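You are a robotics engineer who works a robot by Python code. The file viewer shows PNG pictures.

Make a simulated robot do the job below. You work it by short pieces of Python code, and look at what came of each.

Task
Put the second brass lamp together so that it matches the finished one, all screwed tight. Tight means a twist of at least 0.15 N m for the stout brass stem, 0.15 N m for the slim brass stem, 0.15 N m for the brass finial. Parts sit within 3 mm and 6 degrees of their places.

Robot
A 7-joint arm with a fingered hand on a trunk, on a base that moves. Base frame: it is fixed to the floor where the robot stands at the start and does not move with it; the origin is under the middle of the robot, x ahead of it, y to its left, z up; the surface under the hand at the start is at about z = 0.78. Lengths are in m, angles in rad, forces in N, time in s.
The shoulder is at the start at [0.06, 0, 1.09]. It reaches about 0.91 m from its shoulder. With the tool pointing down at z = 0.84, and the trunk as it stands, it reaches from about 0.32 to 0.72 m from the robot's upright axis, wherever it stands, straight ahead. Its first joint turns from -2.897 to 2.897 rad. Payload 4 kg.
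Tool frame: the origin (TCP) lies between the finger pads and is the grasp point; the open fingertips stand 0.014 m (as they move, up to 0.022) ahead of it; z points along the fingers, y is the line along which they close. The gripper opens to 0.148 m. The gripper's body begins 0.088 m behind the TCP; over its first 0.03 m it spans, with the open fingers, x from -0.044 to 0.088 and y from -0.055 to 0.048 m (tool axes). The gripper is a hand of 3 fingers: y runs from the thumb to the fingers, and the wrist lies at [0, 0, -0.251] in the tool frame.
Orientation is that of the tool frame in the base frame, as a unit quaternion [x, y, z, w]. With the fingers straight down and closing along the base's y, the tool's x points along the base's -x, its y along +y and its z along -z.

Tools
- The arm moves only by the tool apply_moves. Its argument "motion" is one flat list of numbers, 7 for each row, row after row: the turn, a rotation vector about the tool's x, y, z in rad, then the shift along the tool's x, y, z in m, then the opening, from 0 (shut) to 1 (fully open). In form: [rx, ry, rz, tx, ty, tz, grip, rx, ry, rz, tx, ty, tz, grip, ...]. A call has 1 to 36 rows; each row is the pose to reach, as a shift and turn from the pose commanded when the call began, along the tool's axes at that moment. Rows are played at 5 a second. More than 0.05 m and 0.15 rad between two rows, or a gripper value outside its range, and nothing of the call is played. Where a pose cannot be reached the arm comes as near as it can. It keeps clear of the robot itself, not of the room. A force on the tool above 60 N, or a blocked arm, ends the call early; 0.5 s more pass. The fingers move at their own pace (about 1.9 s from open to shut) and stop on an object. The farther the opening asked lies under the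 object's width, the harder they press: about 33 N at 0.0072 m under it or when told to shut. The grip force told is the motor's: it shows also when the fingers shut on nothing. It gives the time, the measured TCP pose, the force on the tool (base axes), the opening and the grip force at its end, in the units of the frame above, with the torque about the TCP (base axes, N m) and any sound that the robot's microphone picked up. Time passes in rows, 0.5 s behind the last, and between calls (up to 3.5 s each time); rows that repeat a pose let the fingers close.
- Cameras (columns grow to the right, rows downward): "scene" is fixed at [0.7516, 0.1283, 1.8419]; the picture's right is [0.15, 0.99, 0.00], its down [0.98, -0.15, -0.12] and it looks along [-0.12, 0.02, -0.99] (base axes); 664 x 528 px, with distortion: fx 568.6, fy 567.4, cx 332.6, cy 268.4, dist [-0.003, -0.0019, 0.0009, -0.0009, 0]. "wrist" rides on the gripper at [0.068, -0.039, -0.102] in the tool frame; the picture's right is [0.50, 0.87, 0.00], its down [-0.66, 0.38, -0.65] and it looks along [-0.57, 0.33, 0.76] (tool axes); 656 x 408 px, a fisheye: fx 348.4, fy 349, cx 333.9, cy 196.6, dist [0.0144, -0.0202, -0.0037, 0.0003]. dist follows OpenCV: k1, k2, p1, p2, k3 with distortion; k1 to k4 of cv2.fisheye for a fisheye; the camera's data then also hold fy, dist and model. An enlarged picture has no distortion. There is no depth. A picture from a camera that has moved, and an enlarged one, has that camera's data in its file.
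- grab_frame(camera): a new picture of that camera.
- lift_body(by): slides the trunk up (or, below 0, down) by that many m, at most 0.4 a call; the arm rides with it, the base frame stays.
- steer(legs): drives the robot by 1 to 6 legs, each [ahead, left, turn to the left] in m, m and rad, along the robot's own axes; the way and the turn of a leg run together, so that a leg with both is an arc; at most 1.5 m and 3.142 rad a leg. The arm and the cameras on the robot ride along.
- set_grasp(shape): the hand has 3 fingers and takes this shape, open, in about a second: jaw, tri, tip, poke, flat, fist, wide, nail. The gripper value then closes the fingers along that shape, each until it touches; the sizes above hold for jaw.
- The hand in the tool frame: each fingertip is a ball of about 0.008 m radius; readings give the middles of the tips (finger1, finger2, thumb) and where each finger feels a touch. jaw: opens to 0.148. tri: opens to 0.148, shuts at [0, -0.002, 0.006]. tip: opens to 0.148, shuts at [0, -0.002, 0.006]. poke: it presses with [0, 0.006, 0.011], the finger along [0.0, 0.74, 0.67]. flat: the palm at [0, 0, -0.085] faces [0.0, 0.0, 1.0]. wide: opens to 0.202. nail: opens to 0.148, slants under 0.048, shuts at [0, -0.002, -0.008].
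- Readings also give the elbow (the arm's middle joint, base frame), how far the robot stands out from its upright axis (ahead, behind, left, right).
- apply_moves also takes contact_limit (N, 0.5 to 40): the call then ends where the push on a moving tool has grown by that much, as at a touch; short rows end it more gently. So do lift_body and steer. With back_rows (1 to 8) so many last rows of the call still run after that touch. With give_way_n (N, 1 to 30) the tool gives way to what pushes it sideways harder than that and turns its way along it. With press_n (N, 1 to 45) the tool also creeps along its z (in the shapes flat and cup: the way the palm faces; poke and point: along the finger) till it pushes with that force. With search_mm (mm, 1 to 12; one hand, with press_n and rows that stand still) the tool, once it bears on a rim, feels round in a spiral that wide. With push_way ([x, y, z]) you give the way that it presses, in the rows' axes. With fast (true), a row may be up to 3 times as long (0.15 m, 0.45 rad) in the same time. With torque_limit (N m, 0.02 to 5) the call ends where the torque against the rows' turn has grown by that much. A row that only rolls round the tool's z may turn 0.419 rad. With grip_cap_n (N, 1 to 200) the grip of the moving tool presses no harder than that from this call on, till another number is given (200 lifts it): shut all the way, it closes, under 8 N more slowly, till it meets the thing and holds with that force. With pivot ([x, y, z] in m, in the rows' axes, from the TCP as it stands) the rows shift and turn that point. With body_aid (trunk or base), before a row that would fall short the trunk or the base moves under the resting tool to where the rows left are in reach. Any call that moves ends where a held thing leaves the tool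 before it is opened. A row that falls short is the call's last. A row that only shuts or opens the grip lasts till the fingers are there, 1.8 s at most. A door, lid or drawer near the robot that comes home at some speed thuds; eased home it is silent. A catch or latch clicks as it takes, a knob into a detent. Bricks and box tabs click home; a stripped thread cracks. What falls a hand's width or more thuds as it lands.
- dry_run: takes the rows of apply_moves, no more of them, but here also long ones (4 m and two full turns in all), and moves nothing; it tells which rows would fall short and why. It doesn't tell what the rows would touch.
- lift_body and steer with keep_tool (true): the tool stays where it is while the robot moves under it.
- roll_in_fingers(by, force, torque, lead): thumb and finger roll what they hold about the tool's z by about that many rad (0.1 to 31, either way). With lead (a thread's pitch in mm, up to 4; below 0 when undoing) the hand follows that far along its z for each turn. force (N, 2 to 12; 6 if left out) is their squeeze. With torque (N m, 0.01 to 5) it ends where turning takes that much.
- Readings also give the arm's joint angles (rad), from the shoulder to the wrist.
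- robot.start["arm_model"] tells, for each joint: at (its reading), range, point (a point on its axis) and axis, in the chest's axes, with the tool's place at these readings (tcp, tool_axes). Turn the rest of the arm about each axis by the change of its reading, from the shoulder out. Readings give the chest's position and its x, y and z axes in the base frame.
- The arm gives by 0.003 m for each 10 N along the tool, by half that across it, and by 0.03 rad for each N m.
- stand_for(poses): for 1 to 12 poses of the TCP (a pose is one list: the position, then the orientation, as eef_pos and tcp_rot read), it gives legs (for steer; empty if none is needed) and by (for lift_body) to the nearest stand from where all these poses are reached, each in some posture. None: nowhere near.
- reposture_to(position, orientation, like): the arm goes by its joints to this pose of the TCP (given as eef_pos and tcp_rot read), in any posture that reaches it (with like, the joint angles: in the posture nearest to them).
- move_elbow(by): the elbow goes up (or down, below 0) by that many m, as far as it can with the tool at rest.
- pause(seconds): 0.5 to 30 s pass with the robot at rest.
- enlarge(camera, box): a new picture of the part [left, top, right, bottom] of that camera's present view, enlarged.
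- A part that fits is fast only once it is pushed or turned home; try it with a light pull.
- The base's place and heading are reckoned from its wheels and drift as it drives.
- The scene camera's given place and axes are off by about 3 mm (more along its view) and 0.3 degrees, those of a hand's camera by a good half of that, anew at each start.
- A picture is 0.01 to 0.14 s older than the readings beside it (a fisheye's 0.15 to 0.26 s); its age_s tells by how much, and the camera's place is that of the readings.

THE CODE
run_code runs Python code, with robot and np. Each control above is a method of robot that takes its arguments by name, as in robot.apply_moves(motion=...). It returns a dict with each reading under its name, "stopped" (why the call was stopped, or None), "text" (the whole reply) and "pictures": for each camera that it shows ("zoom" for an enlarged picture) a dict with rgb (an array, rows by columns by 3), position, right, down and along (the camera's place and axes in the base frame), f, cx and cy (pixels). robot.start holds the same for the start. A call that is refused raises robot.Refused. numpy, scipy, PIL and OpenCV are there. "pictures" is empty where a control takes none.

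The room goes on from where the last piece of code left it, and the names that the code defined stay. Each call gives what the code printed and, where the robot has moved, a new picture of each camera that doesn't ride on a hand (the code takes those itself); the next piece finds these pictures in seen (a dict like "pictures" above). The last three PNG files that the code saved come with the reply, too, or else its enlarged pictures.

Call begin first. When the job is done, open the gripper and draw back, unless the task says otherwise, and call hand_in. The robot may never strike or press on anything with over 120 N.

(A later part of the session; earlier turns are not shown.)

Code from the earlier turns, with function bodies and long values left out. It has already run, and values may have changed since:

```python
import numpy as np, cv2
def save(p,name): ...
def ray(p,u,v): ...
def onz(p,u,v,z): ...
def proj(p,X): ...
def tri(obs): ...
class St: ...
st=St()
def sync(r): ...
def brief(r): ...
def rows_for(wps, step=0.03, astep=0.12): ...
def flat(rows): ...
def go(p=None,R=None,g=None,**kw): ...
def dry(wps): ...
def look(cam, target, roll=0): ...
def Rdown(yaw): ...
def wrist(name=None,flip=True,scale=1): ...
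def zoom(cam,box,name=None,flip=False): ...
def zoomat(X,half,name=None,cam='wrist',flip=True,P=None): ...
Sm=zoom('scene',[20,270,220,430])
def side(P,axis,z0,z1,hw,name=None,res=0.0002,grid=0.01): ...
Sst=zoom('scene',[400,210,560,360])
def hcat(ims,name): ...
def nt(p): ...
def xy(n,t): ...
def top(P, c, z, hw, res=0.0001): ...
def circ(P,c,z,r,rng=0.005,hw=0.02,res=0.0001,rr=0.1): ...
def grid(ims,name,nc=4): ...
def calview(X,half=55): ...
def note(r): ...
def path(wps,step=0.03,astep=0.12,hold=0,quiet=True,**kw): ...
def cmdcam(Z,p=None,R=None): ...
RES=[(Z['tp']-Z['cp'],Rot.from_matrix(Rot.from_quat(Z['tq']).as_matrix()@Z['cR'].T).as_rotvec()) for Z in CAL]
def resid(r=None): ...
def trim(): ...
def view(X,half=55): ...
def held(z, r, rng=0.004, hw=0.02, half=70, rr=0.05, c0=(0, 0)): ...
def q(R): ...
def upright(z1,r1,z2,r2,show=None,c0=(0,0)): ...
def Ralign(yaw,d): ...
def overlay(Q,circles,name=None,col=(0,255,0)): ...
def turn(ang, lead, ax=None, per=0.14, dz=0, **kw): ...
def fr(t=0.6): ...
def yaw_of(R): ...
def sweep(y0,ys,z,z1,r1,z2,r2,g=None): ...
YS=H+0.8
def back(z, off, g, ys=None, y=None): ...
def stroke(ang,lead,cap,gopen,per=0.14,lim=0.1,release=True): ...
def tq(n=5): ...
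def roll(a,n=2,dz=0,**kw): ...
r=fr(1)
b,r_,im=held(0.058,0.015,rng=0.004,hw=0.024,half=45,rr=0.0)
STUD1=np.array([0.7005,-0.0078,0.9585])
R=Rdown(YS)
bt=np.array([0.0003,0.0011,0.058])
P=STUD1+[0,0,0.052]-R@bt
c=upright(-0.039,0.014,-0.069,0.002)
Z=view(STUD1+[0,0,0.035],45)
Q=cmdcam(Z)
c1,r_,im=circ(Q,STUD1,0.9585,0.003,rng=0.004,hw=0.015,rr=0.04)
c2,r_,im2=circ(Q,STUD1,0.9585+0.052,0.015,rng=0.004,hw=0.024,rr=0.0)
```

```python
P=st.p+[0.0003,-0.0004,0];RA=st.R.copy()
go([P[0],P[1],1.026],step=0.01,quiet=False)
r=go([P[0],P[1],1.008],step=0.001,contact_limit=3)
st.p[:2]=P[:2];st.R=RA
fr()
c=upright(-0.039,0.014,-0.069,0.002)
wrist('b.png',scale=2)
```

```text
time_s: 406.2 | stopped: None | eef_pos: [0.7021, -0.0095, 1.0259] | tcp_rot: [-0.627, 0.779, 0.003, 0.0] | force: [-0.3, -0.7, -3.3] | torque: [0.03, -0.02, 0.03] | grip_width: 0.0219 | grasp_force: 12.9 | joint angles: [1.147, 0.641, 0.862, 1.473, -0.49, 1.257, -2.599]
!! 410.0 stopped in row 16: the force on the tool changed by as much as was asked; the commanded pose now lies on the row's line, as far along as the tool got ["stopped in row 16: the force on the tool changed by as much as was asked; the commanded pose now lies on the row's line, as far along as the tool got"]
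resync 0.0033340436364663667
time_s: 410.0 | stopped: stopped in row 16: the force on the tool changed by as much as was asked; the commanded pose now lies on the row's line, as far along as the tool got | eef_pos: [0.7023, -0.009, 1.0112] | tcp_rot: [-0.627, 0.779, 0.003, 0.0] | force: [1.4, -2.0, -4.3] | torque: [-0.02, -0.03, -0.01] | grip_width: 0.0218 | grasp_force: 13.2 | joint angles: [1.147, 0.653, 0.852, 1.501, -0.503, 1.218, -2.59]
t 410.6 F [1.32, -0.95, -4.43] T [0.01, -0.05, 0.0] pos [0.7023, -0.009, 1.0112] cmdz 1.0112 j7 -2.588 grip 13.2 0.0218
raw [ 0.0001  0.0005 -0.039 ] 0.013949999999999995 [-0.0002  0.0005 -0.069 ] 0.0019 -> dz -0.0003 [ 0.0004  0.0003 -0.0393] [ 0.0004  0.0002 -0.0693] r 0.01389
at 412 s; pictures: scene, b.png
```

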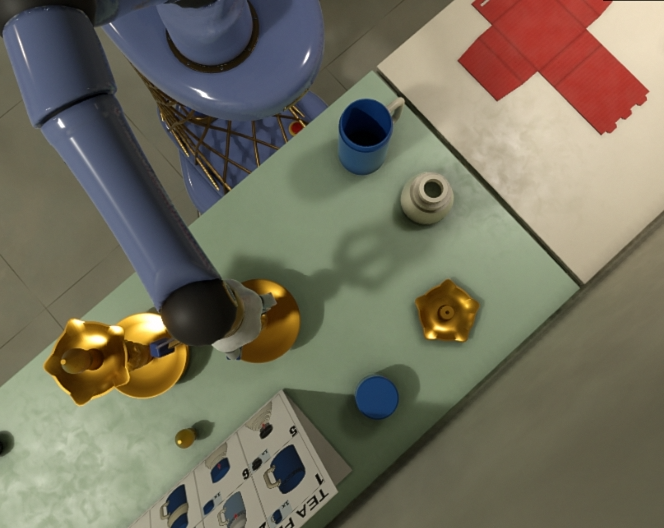

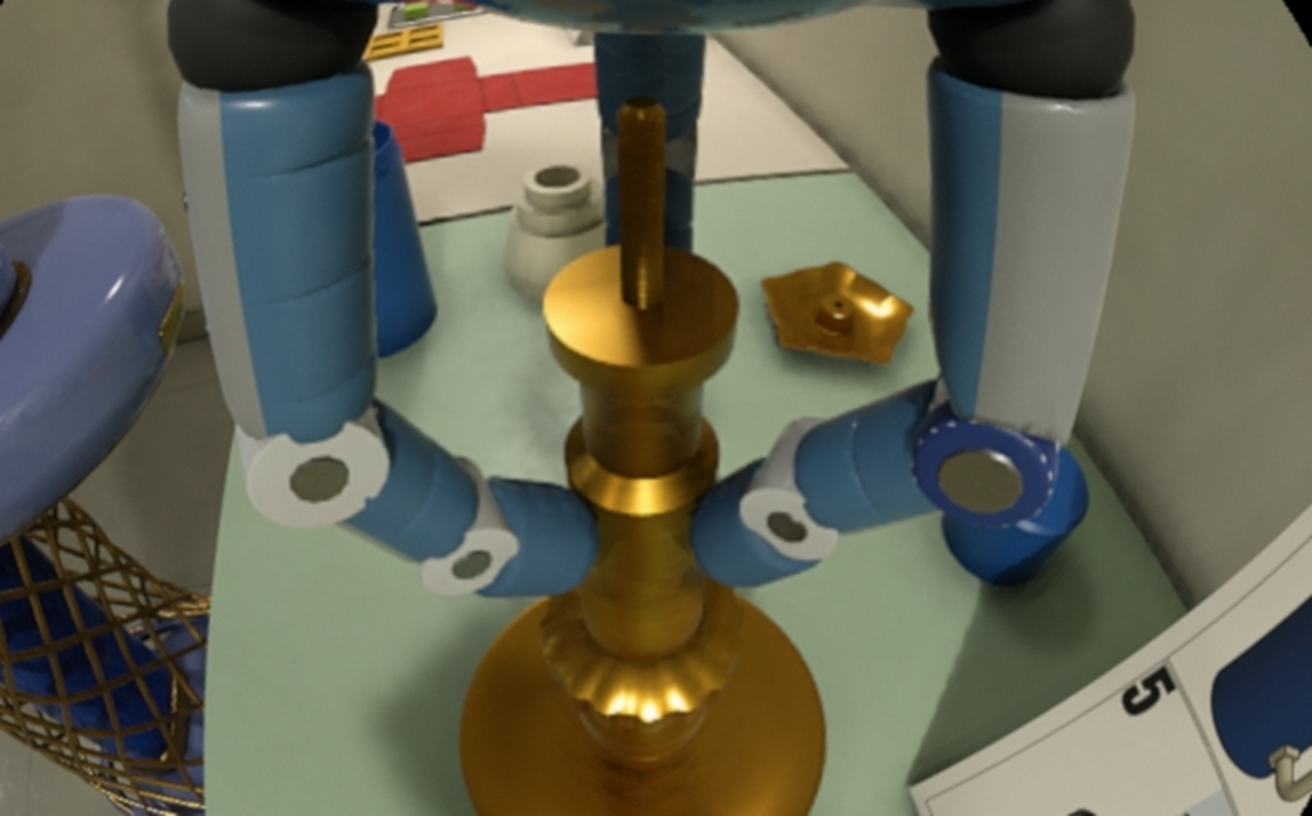

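```python
AX=np.array([0.7014,-0.0081])
go(st.p+[0,0,-0.0015],step=0.001);fr()
for k in range(4):
    r=turn(1.4,0.00125,torque_limit=0.1);st.yaw-=1.4;fr()
    if r['stopped']:break
if not r['stopped']:
    go(st.p+[0,0,0.003],step=0.001,hold=1);fr()
    go(st.p+[0,0,-0.002],step=0.001,hold=1);fr()
c=upright(-0.039,0.014,-0.069,0.002);print(st.p+st.R@c)
wrist('b.png',scale=2)
```

```text
t 413.1 F [2.66, -0.49, -2.5] T [-0.02, -0.02, 0.01] pos [0.7022, -0.009, 1.0111] cmdz 1.0097 j7 -2.588 grip 13.3 0.0218
t 416.2 F [-3.18, -3.18, 0.4] T [-0.05, 0.0, 0.05] pos [0.7002, -0.0091, 1.0106] cmdz 1.0094 j7 -1.339 grip 13.0 0.0224
t 419.3 F [-3.85, 0.05, -0.95] T [0.0, 0.01, 0.0] pos [0.7003, -0.0077, 1.0111] cmdz 1.0091 j7 -0.051 grip 12.7 0.0223
t 422.4 F [-0.77, 2.02, -2.56] T [-0.01, 0.04, 0.02] pos [0.7011, -0.0064, 1.0098] cmdz 1.0089 j7 1.218 grip 13.3 0.0222
t 425.5 F [0.7, -0.9, -2.1] T [-0.02, -0.03, 0.0] pos [0.7019, -0.0072, 1.0099] cmdz 1.0086 j7 2.505 grip 13.3 0.0219
t 427.4 F [1.5, -0.44, -10.39] T [-0.01, 0.01, -0.04] pos [0.7011, -0.007, 1.0108] cmdz 1.0116 j7 2.505 grip 13.5 0.0219
t 429.1 F [2.06, -0.54, -5.73] T [-0.02, 0.02, 0.03] pos [0.7011, -0.007, 1.0105] cmdz 1.0096 j7 2.505 grip 13.1 0.0219
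raw [ 0.0006  0.0003 -0.039 ] 0.013899999999999996 [ 0.0005  0.0003 -0.069 ] 0.0019 -> dz -0.0 [ 0.0006  0.0003 -0.039 ] [ 0.0005  0.0003 -0.069 ] r 0.0139
[ 0.7018 -0.0084  1.0486]
at 430 s; pictures: scene, b.png
```

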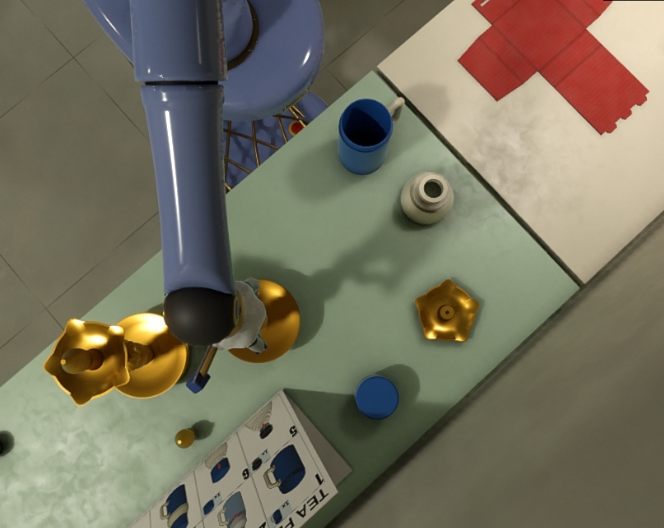

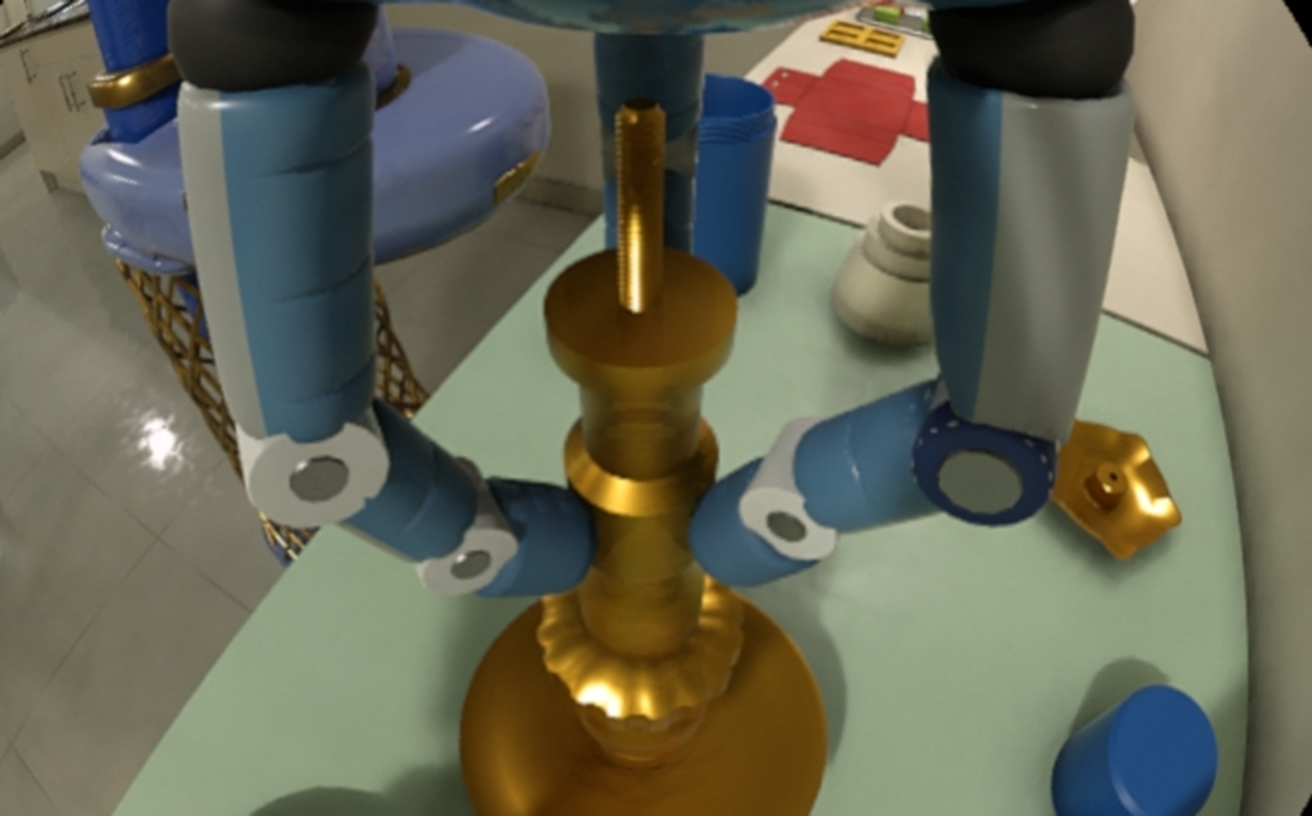

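```python
AX=np.array([0.7008,-0.0081])
go(g=0.28,hold=1);z=1.0095
for k in range(5):
    back(z,(0,0.0008),0.28)
    c=upright(-0.039,0.014,-0.069,0.002);print('top',st.p+st.R@c)
    r,d=stroke(5.6,0.00125,10,0.28,per=0.09,lim=0.1);z-=0.00125*d/2/np.pi
    if r['stopped']:break
wrist('b.png',scale=2)
```

```text
raw [ 0.0007 -0.0003 -0.039 ] 0.013899999999999996 [ 0.0011 -0.0006 -0.069 ] 0.0019 -> dz 0.0005 [ 0.0002 -0.     -0.0385] [ 0.0002 -0.0001 -0.0685] r 0.01401
top [ 0.7015 -0.0085  1.048 ]
t 438.2 F [-1.76, 0.37, -0.04] T [0.0, 0.05, 0.05] pos [0.702, -0.009, 1.0103] cmdz 1.0095 j7 -2.59 grip 10.2 0.0226
turned 5.6
t 452.1 F [1.91, -3.26, 1.27] T [-0.06, 0.0, 0.05] pos [0.7016, -0.0084, 1.0084] cmdz 1.0084 j7 2.522 grip 10.5 0.0242
raw [ 0.0014 -0.0002 -0.039 ] 0.013849999999999994 [ 0.0017 -0.0005 -0.069 ] 0.0019 -> dz 0.0004 [ 0.001   0.0001 -0.0386] [ 0.0009  0.     -0.0686] r 0.01394
top [ 0.7013 -0.0092  1.047 ]
t 460.3 F [0.12, 0.12, -0.1] T [0.0, 0.02, 0.0] pos [0.7033, -0.008, 1.0088] cmdz 1.0084 j7 -2.59 grip 6.9 0.022
turned 5.6
t 474.4 F [-1.99, 2.13, 0.15] T [0.03, 0.04, 0.04] pos [0.7025, -0.007, 1.0081] cmdz 1.0073 j7 2.505 grip 9.5 0.0226
raw [-0.0003 -0.0002 -0.039 ] 0.014099999999999994 [-0.0011  0.0001 -0.069 ] 0.002 -> dz -0.0007 [ 0.0004 -0.0006 -0.0397] [ 0.0003 -0.0007 -0.0697] r 0.01395
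top [ 0.7021 -0.0087  1.0469]
t 482.9 F [-0.53, -0.27, 0.2] T [0.0, 0.03, -0.01] pos [0.7014, -0.0082, 1.0064] cmdz 1.0073 j7 -2.587 grip 10.2 0.0231
turned 5.6
t 497.3 F [1.35, -2.3, 0.05] T [-0.03, 0.01, 0.04] pos [0.7019, -0.0084, 1.0064] cmdz 1.0062 j7 2.515 grip 10.4 0.024
raw [ 0.0016 -0.001  -0.039 ] 0.013799999999999995 [ 0.0024 -0.0014 -0.069 ] 0.0019 -> dz 0.0008 [ 0.0008 -0.0005 -0.0382] [ 0.0009 -0.0005 -0.0682] r 0.01397
top [ 0.7019 -0.0092  1.0444]
t 506.2 F [-1.04, -0.16, -0.21] T [-0.03, 0.0, 0.02] pos [0.702, -0.0083, 1.0066] cmdz 1.0062 j7 -2.595 grip 10.1 0.0255
!! 516.8 stopped in row 8: the torque grew by the amount asked; the commanded pose is now the measured one ['stopped in row 8: the torque grew by the amount asked; the commanded pose is now the measured one']
resync 0.0022020242779289944
time_s: 516.8 | stopped: stopped in row 8: the torque grew by the amount asked; the commanded pose is now the measured one | eef_pos: [0.7008, -0.0074, 1.0071] | tcp_rot: [0.948, 0.317, 0.002, 0.001] | force: [-0.4, -0.8, 0.1] | torque: [-0.02, -0.03, 0.16] | grip_width: 0.0249 | grasp_force: 9.7 | joint angles: [0.583, 0.508, 0.005, 1.524, -0.002, 1.107, 0.906]
turned 3.86
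t 517.3 F [0.63, -0.91, 0.45] T [0.02, -0.02, 0.18] pos [0.7009, -0.0075, 1.0071] cmdz 1.0071 j7 0.906 grip 10.1 0.0249
at 517 s; pictures: scene, b.png
```

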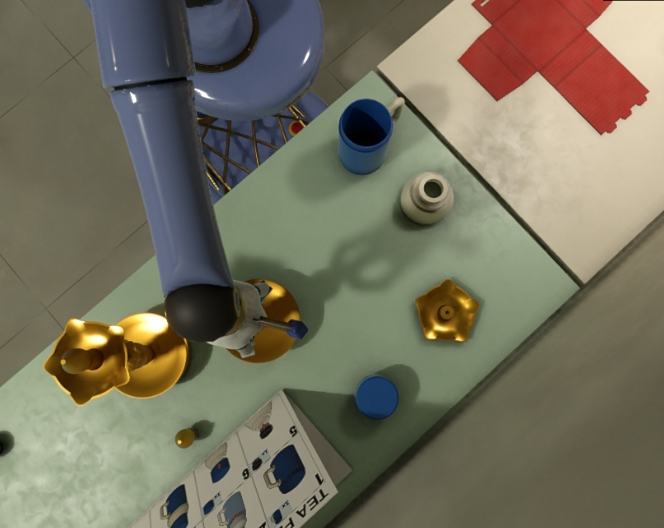

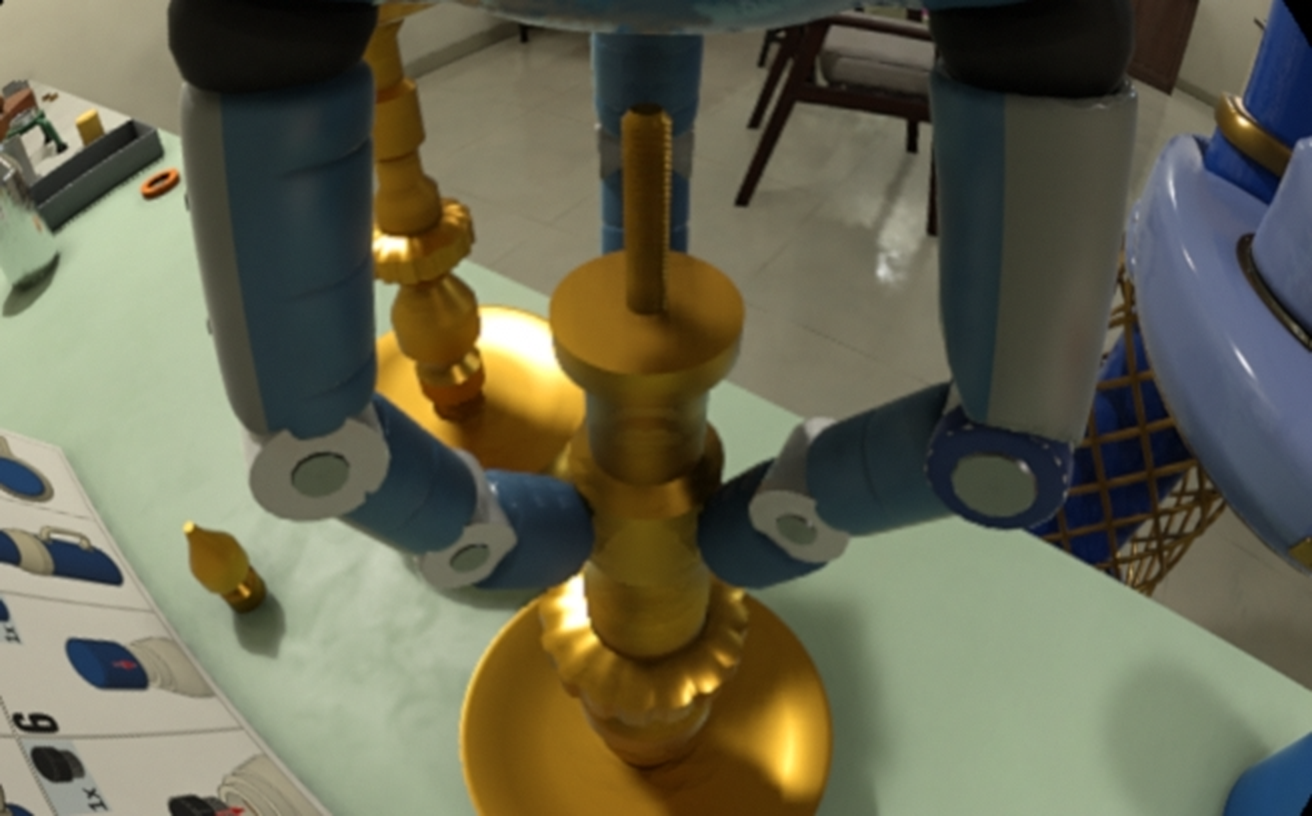

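```python
def knobshot():
    r=robot.pause(seconds=0.5)
    Z=zoomat([AX[0],AX[1],0.944],50,flip=False)
    return top(Z,AX,0.9435,0.032,0.00015)
ims=[knobshot()]
go(g=0.0,hold=3,grip_cap_n=24)
roll(0,dz=0.001)
T,F,r=tq();print(T,F,r['grasp_force'],r['touch'])
tot=0
for k in range(12):
    r=roll(0.03);tot+=0.03
    T,F,r=tq(4);print(round(tot,2),T,F,r['grasp_force'],r['joint angles'][6])
    if T[2]>0.25:break
ims.append(knobshot());grid(ims,'a.png')
T,F,r=tq(6);print(T,F)
```

```text
[-0.01  -0.002  0.152] [ 1.164 -1.858 -0.114] 24.1 [[0.0121, 0.0069, 0.0053], [-0.0117, 0.0063, 0.0052], [0.0, -0.0137, 0.0056]]
0.03 [-0.01    0.0175  0.155 ] [ 0.095  -3.0475  2.9   ] 23.7 0.937
0.06 [-0.0025  0.0025  0.18  ] [ 2.2775 -1.945   0.865 ] 24.4 0.962
0.09 [-0.0125  0.015   0.1775] [ 0.2975 -1.4775  2.66  ] 24.2 0.991
0.12 [0.005  0.02   0.2025] [ 0.495  -0.7525  1.06  ] 24.3 1.009
0.15 [-0.0225  0.01    0.195 ] [ 0.01  -3.1    0.865] 23.8 1.042
0.18 [-0.0475 -0.025   0.2025] [ 1.3725 -5.1225  0.4825] 24.0 1.072
0.21 [-0.04  -0.01   0.195] [-0.555  -3.3725  1.1725] 23.9 1.1
0.24 [-0.045  -0.025   0.1775] [-1.31   -2.4425  0.775 ] 23.6 1.126
0.27 [-0.04 -0.03  0.22] [-2.8325 -1.5225  0.0375] 24.3 1.155
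0.3 [-0.0275 -0.0325  0.215 ] [-0.8575 -0.71    0.4225] 24.1 1.182
0.33 [-0.015 -0.03   0.24 ] [-0.265  -0.2275  0.9075] 23.7 1.208
0.36 [-0.01   -0.005   0.2525] [-1.0775 -0.0425  0.5825] 24.0 1.234
[-0.0267 -0.0067  0.2517] [-0.7967 -0.01    0.3817]
at 558 s; pictures: scene, a.png
```

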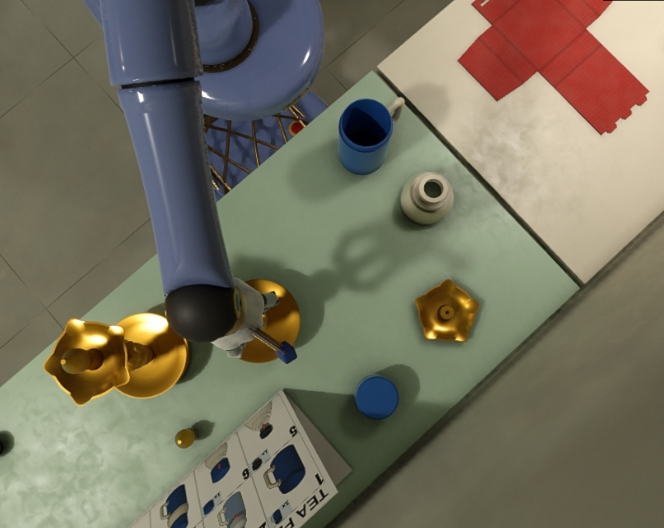

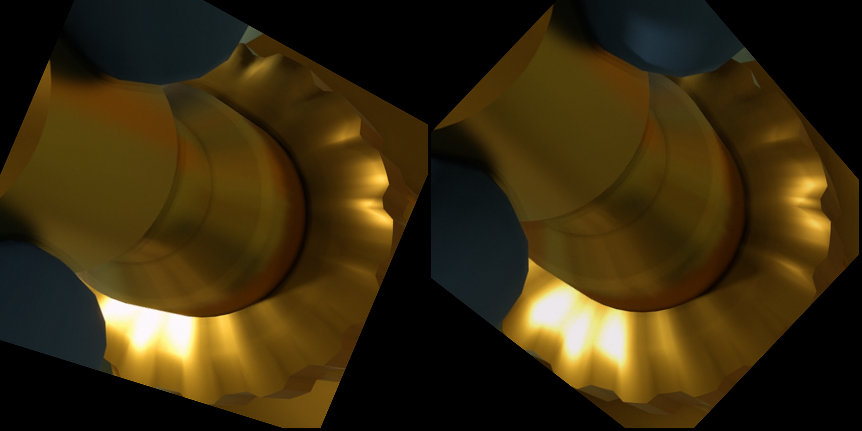

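```python
go(g=0.32,hold=2)
go(st.p+[0,0,0.105],step=0.015)
STUD2=np.array([AX[0],AX[1],1.0745])
def spouts(P,pts,z):
    X=np.array([onz(P,u,v,z) for u,v in pts]);c=X.mean(0);a=np.arctan2(X[:,1]-c[1],X[:,0]-c[0])
    return c,np.angle(np.exp(5j*a).mean())/5,np.hypot(*(X-c)[:,:2].T)
cm,am,rm=spouts(Sm,[(83,315),(175,158),(338,183),(361,365),(202,444)],1.065);print(cm,np.degrees(am),rm)
cl,al,rl=spouts(Sst,[(221,241),(330,325),(281,460),(143,450),(107,315)],0.795);print(cl,np.degrees(al),rl)
RES.clear();VT=[];ims=[]
for y in [-2.6,-1.0,0.6]:
    go([AX[0],AX[1],1.11],Rdown(y),astep=0.14);VT.append(view(STUD2+[0,0,-0.012],70))
for Z in VT:
    Q=cmdcam(Z)
    c,r_,im=circ(Q,STUD2,1.0445,0.0141,rng=0.005,hw=0.025,res=0.0002,rr=0.04);ims.append(im);print(c,r_,onz(Z,*proj(Q,c)[0],1.0445))
    c,r_,im=circ(Q,c,1.0745,0.002,rng=0.002,hw=0.012,rr=0.08);ims.append(im);print('  ',c,r_)
grid(ims,'a.png',6);print(st.last['joint angles'],st.last['trunk travel left (down, up)'])
```

```text
[ 0.7285 -0.2002  1.065 ] -17.823587070329467 [0.0617 0.0614 0.0614 0.0622 0.062 ]
[0.7358 0.3435 0.795 ] 23.767905778049396 [0.0622 0.063  0.0627 0.0626 0.0617]
[ 0.7011 -0.0067  1.0445] 0.014135999999999996 [ 0.7011 -0.0081  1.0445]
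   [ 0.701  -0.0069  1.0745] 0.00209
[ 0.7001 -0.0084  1.0445] 0.014035999999999996 [ 0.7    -0.0079  1.0445]
   [ 0.7003 -0.0085  1.0745] 0.00209
[ 0.7016 -0.0089  1.0445] 0.014035999999999996 [ 0.702  -0.0095  1.0445]
   [ 0.7018 -0.0087  1.0745] 0.0019899999999999996
[0.927, 0.483, 0.525, 1.304, -0.236, 1.414, -2.019] [-0.526, 0.064]
at 569 s; pictures: scene, a.png
```

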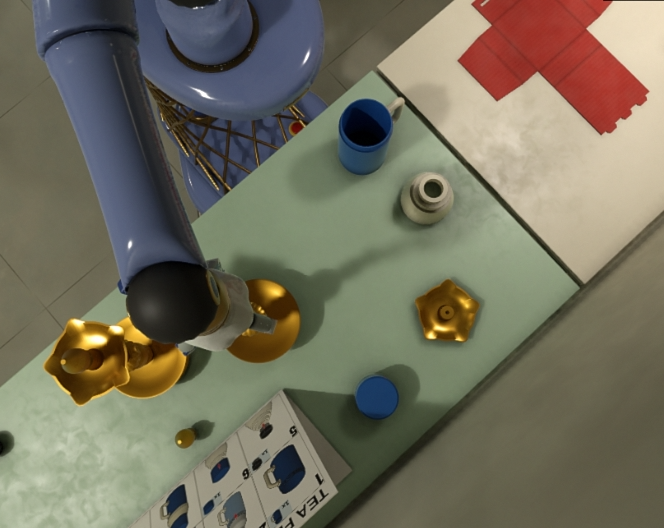

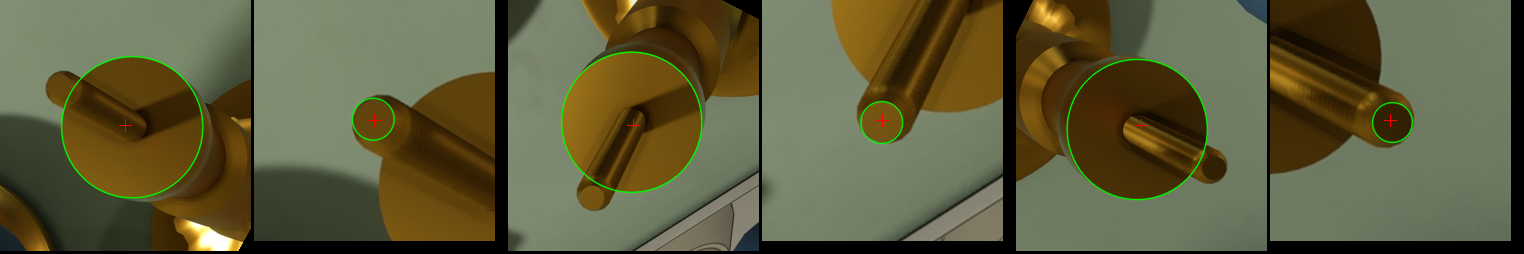

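```python
STUD2=np.array([0.7014,-0.0085,1.0745])
W=np.array([0.743,0.331,0.798])
wp=[([0.68,0.15,1.11],Rdown(0.3),None),([0.70,0.27,0.95],Rdown(0.07),0.36),([W[0],W[1],0.87],None,None),([W[0],W[1],0.822],None,None)]
r=dry(wp)
if 'every row' in r['text']:
    path(wp,quiet=False)
    Z=view(W,60);Q=cmdcam(Z)
    c,r_,im=circ(Q,W,0.798,0.0035,rng=0.007,hw=0.022,rr=0.12);print(c,r_)
    grid([im],'a.png');wrist('b.png',scale=2);print(st.last['elbow'])
```

```text
every row is in reach
fingertips at the last pose, as now bent (base frame): [[0.717, 0.345, 0.815], [0.772, 0.349, 0.815], [0.747, 0.299, 0.815]]
time_s: 573.1 | stopped: None | eef_pos: [0.7452, 0.33, 0.8232] | tcp_rot: [-0.032, 0.999, 0.002, -0.001] | force: [0.5, 0.5, 0.2] | torque: [-0.01, 0.01, 0.04] | grip_width: 0.0542 | grasp_force: 0.1 | joint angles: [0.157, 1.243, 0.372, 0.778, -0.38, 1.169, -0.953]
[0.74   0.3303 0.798 ] 0.003580000000000001
[0.4986, 0.1444, 1.1679]
at 574 s; pictures: scene, a.png, b.png
```

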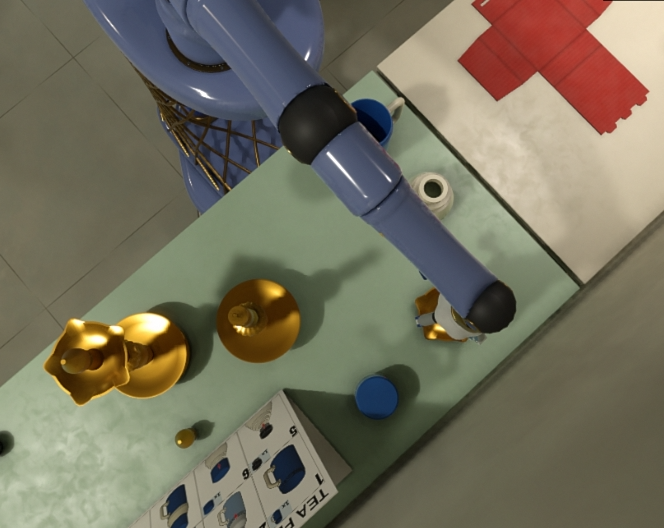

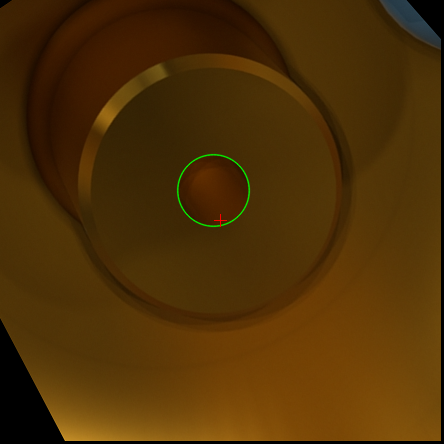

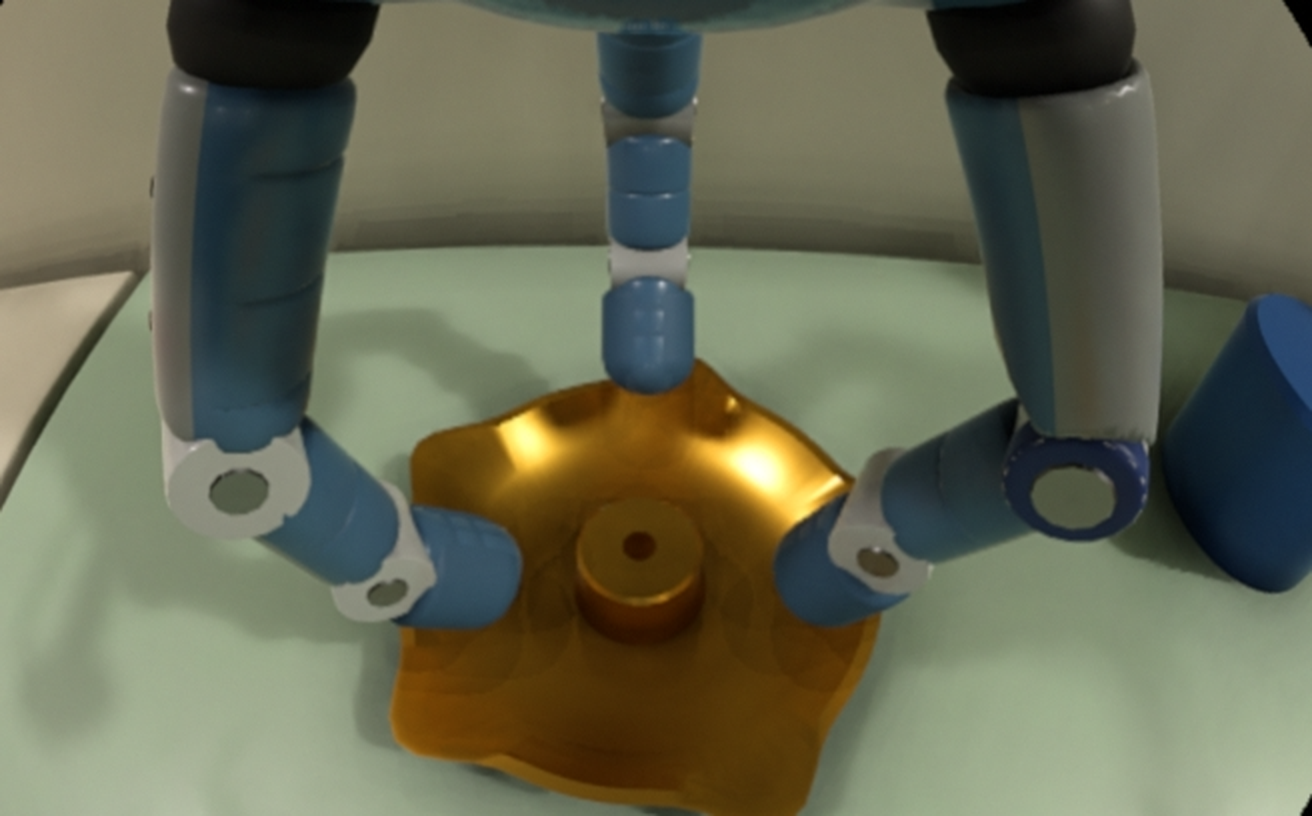

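```python
P=np.array([0.7400,0.3303,0.815])-st.R@np.array([0,0.001,0]);RA=st.R.copy()
go(P,g=0.25,hold=2)
h,r_,im=held(0.017,0.0036,rng=0.004,hw=0.018,rr=0.06);print(h,r_)
P=st.p+st.R@np.array([h[0],h[1]-0.001,0]);P[2]=0.799
r=go(P,step=0.002,contact_limit=2.5,quiet=False)
st.p[:2]=P[:2];st.R=RA
fr()
h,r_,im2=held(0.0005,0.0036,rng=0.004,hw=0.018,rr=0.06);print(h,r_)
grid([im,im2],'a.png');wrist('b.png',scale=2)
```

```text
[0.0001 0.0011 0.017 ] 0.0035840000000000004
time_s: 577.1 | stopped: None | eef_pos: [0.7417, 0.3295, 0.7978] | tcp_rot: [-0.032, 0.999, 0.002, 0.0] | force: [-0.1, 0.3, 0.9] | torque: [0.02, 0.0, 0.0] | grip_width: 0.0366 | grasp_force: 0.1 | joint angles: [0.157, 1.267, 0.365, 0.805, -0.384, 1.119, -0.944]
t 577.7 F [-0.26, 0.38, 2.22] T [-0.05, 0.03, -0.01] pos [0.7418, 0.3297, 0.7976] cmdz 0.7990 j7 -0.944 grip 0.1 0.0366
[-0.0015  0.0004  0.0005] 0.0036340000000000005
at 578 s; pictures: scene, a.png, b.png
```

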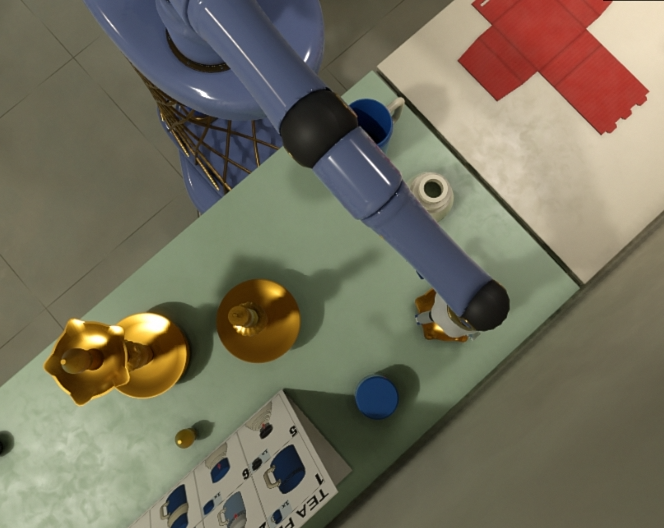

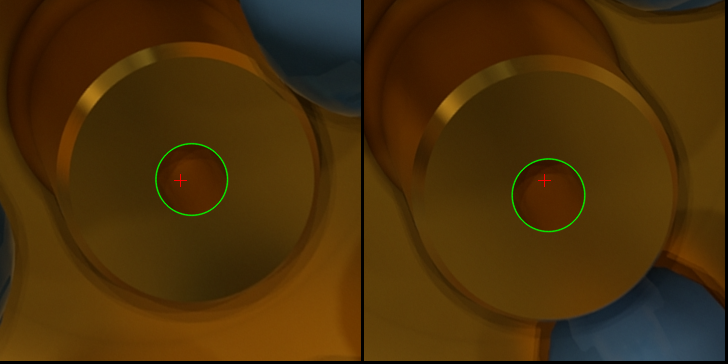

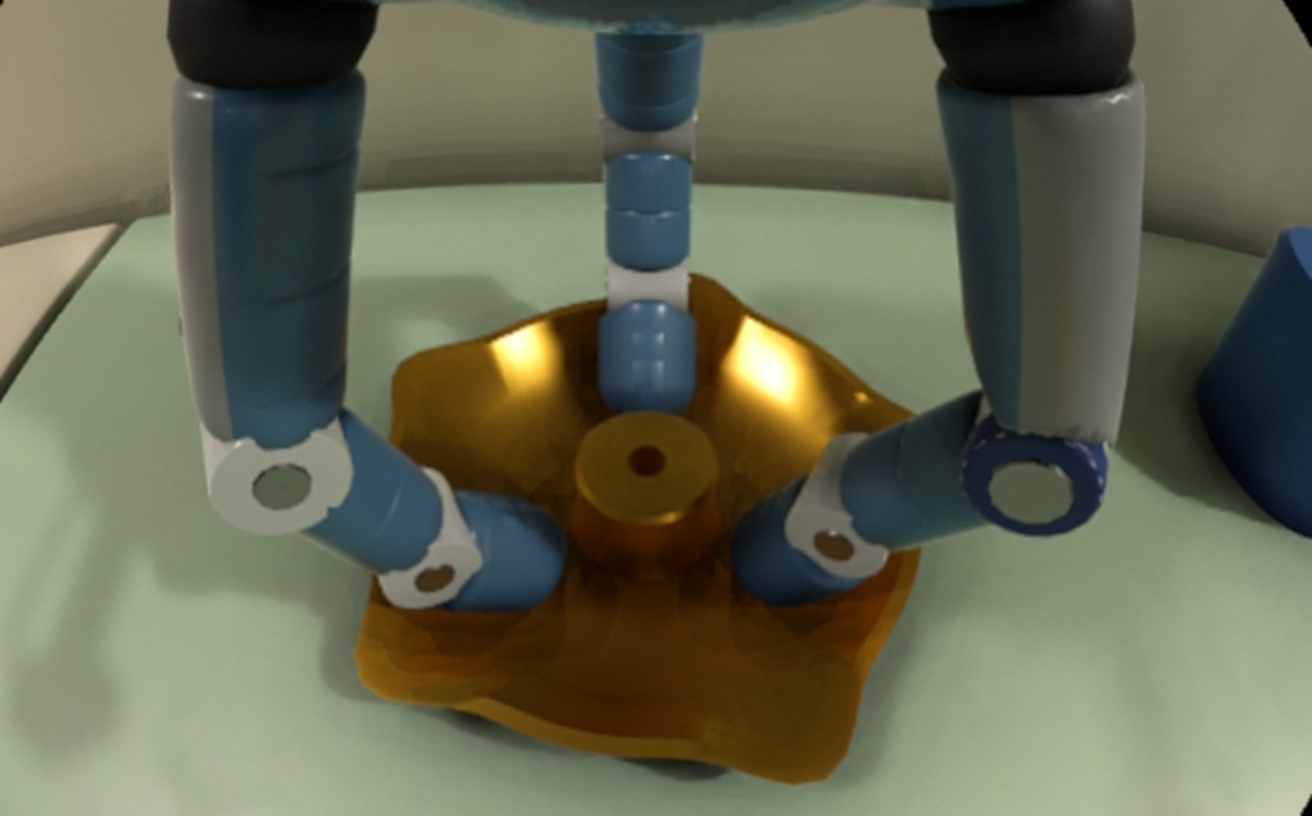

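```python
go(st.p+[0,0,0.0005]+st.R@np.array([-0.0005,-0.0005,0]),hold=1)
r=go(g=0.0,hold=4,grip_cap_n=17);print(r['grip_width'],r['grasp_force'],r.get('touch'),r['force'])
h,r_,im=held(-0.0005,0.0036,rng=0.004,hw=0.018,rr=0.06);print(h,r_)
Wa=wrist('c.png',scale=1)
go(st.p+[0,0,0.02],step=0.005)
r=fr(1);print(r.get('touch'))
h,r_,im2=held(-0.0005,0.0036,rng=0.004,hw=0.018,rr=0.06);print(h,r_)
grid([im,im2],'a.png');Wb=wrist('b.png',scale=1)
grid([Wa['rgb'][::-1,::-1],Wb['rgb'][::-1,::-1]],'b.png')
```

```text
0.0215 16.7 [[0.0123, 0.0067, 0.0065], [-0.0109, 0.0061, 0.0049], [0.0011, -0.012, 0.0066]] [0.8, 0.0, 0.5]
[-0.0001  0.0011 -0.0005] 0.0035840000000000004
t 583.4 F [0.25, -0.11, -2.84] T [0.01, -0.02, 0.0] pos [0.743, 0.3301, 0.8188] cmdz 0.8195 j7 -0.946 grip 17.3 0.0215
[[0.0124, 0.0068, 0.0047], [-0.0117, 0.006, 0.0058], [0.0013, -0.0126, 0.0049]]
[ 0.0003  0.0008 -0.0005] 0.0035840000000000004
at 584 s; pictures: scene, c.png, a.png, b.png
```

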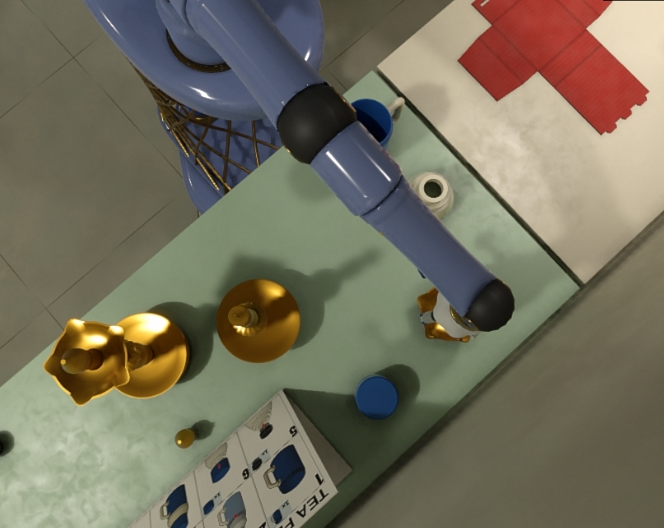

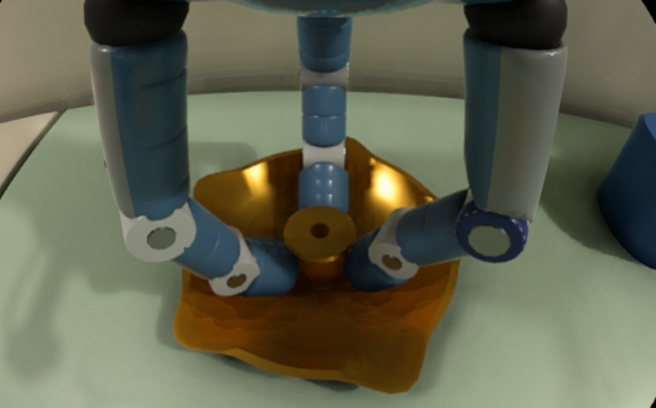

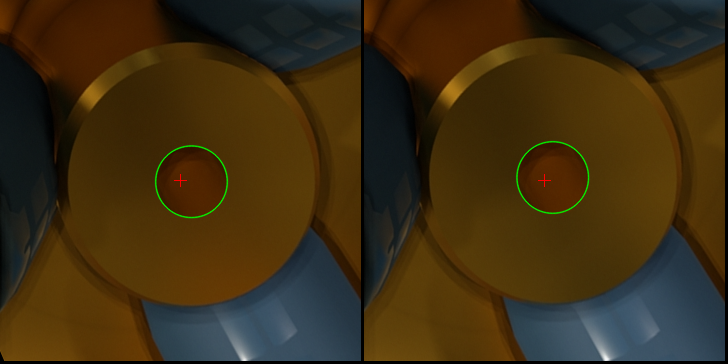

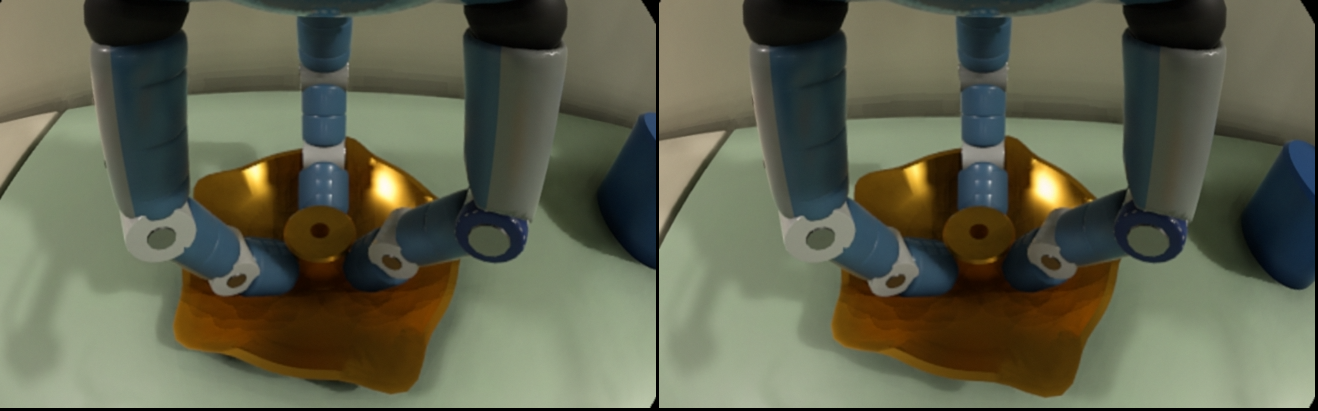

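```python
Sstud=zoom('scene',[190,275,300,363],'c.png')
RES.clear()
R=Rdown(0.07+np.radians(30.4));off=np.array([0.0005,0.0005,0])
P=STUD2-R@off
camdir=R@np.array([0.866,-0.5,0])
Pv=P-camdir*0.058;Pv[2]=1.115
path([([0.725,0.30,0.90],None,None),([0.70,0.2,1.08],Rdown(0.3),None),([0.72,0.13,1.12],R,None),(Pv,None,None)],step=0.02,astep=0.08,quiet=False)
Z=view(STUD2+[0,0,-0.012],60);Q=cmdcam(Z)
c,r_,im=circ(Q,STUD2,1.0445,0.0141,rng=0.005,hw=0.025,res=0.0002,rr=0.04);print(c,r_)
c2,r_,im2=circ(Q,STUD2,1.0745,0.002,rng=0.003,hw=0.012,rr=0.08);print('  ',c2,r_)
h,r_,im3=held(-0.0005,0.0036,rng=0.004,hw=0.018,rr=0.06);print(h,r_)
grid([im,im2,im3],'a.png');wrist('b.png',scale=2);print(RES)
```

```text
time_s: 589.6 | stopped: None | eef_pos: [0.7284, 0.0436, 1.1133] | tcp_rot: [-0.292, 0.956, 0.002, -0.002] | force: [-0.3, 1.0, -3.8] | torque: [0.0, -0.02, 0.02] | grip_width: 0.0215 | grasp_force: 16.8 | joint angles: [0.791, 0.595, 0.543, 1.112, -0.29, 1.51, -1.913]
[ 0.701  -0.0083  1.0445] 0.013536
   [ 0.7013 -0.0054  1.0745] 0.0018399999999999998
[ 0.0002  0.0004 -0.0005] 0.0035840000000000004
[(array([ 0.0013,  0.    , -0.0015]), array([ 0.0026,  0.005 , -0.0077])), (array([ 0.0012,  0.    , -0.0015]), array([ 0.0026,  0.005 , -0.0077]))]
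at 591 s; pictures: scene, c.png, a.png, b.png
```

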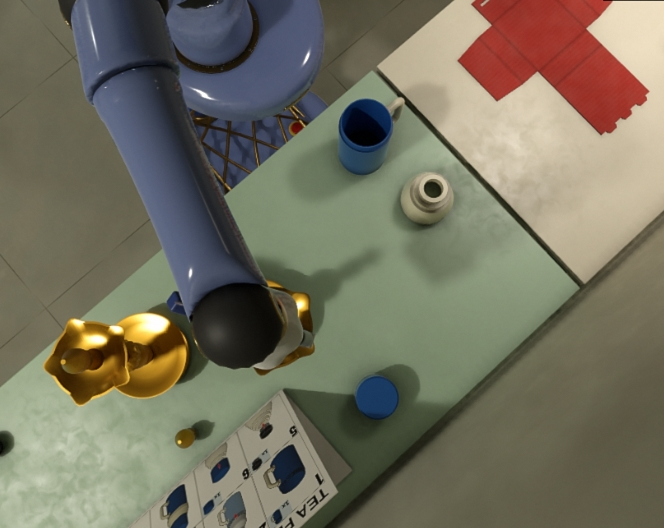

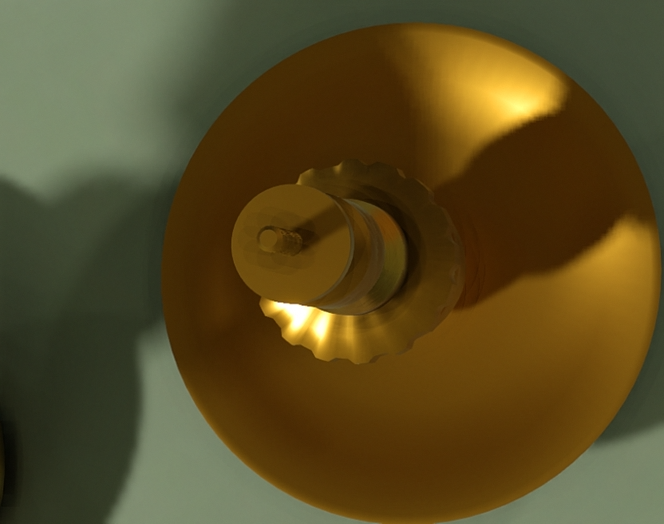

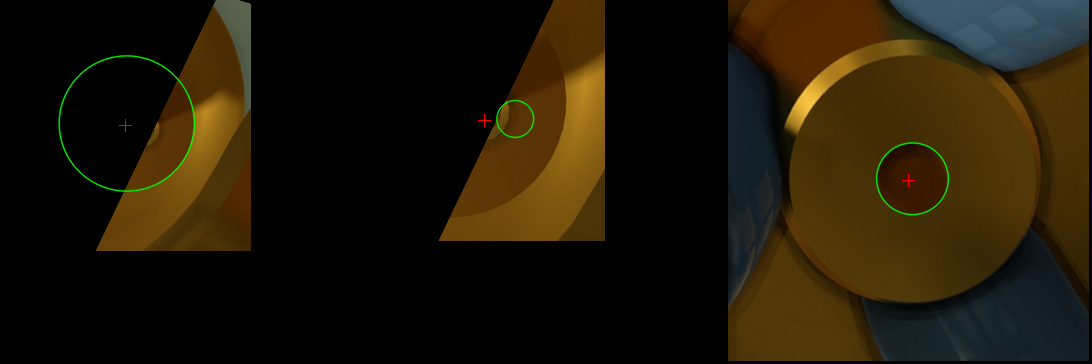

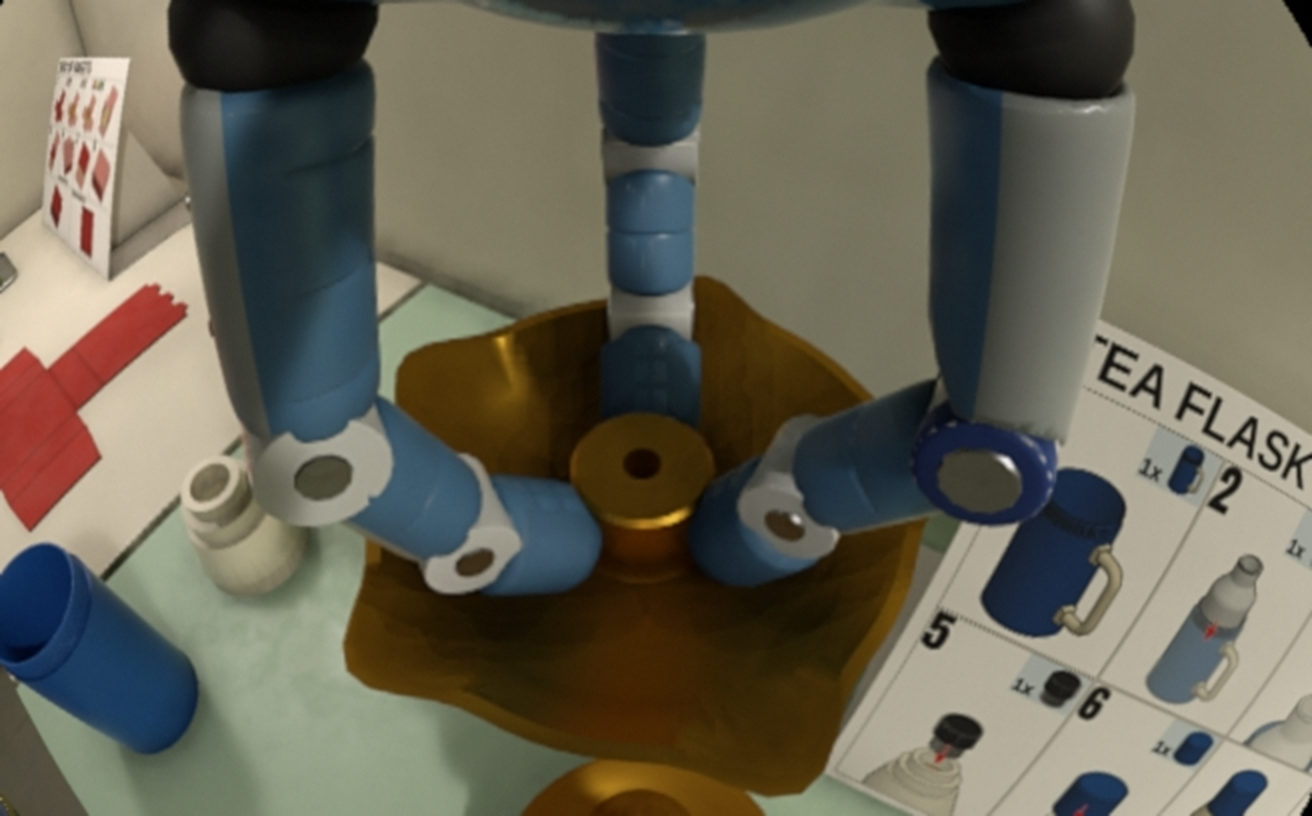

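```python
Pv=P-camdir*0.049;Pv[2]=1.115
go(Pv,step=0.005,hold=1)
Z=view(STUD2+[0,0,-0.012],45);Q=cmdcam(Z)
c,r_,im=circ(Q,STUD2,1.0445,0.0141,rng=0.003,hw=0.025,res=0.0002,rr=0.01);print(c,r_)
c2,r_,im2=circ(Q,STUD2,1.0745,0.002,rng=0.002,hw=0.008,res=0.00005,rr=0.05);print('  ',c2,r_)
grid([im,im2],'a.png');overlay(Q,[(STUD2,0.002),([*STUD2[:2],1.0445],0.014)],'b.png');print(RES[-1])
```

```text
[ 0.7016 -0.0083  1.0445] 0.014058999999999999
   [ 0.7015 -0.0083  1.0745] 0.002
(array([-0.0005, -0.0011, -0.0017]), array([ 0.0026,  0.005 , -0.0077]))
at 592 s; pictures: scene, a.png, b.png
```

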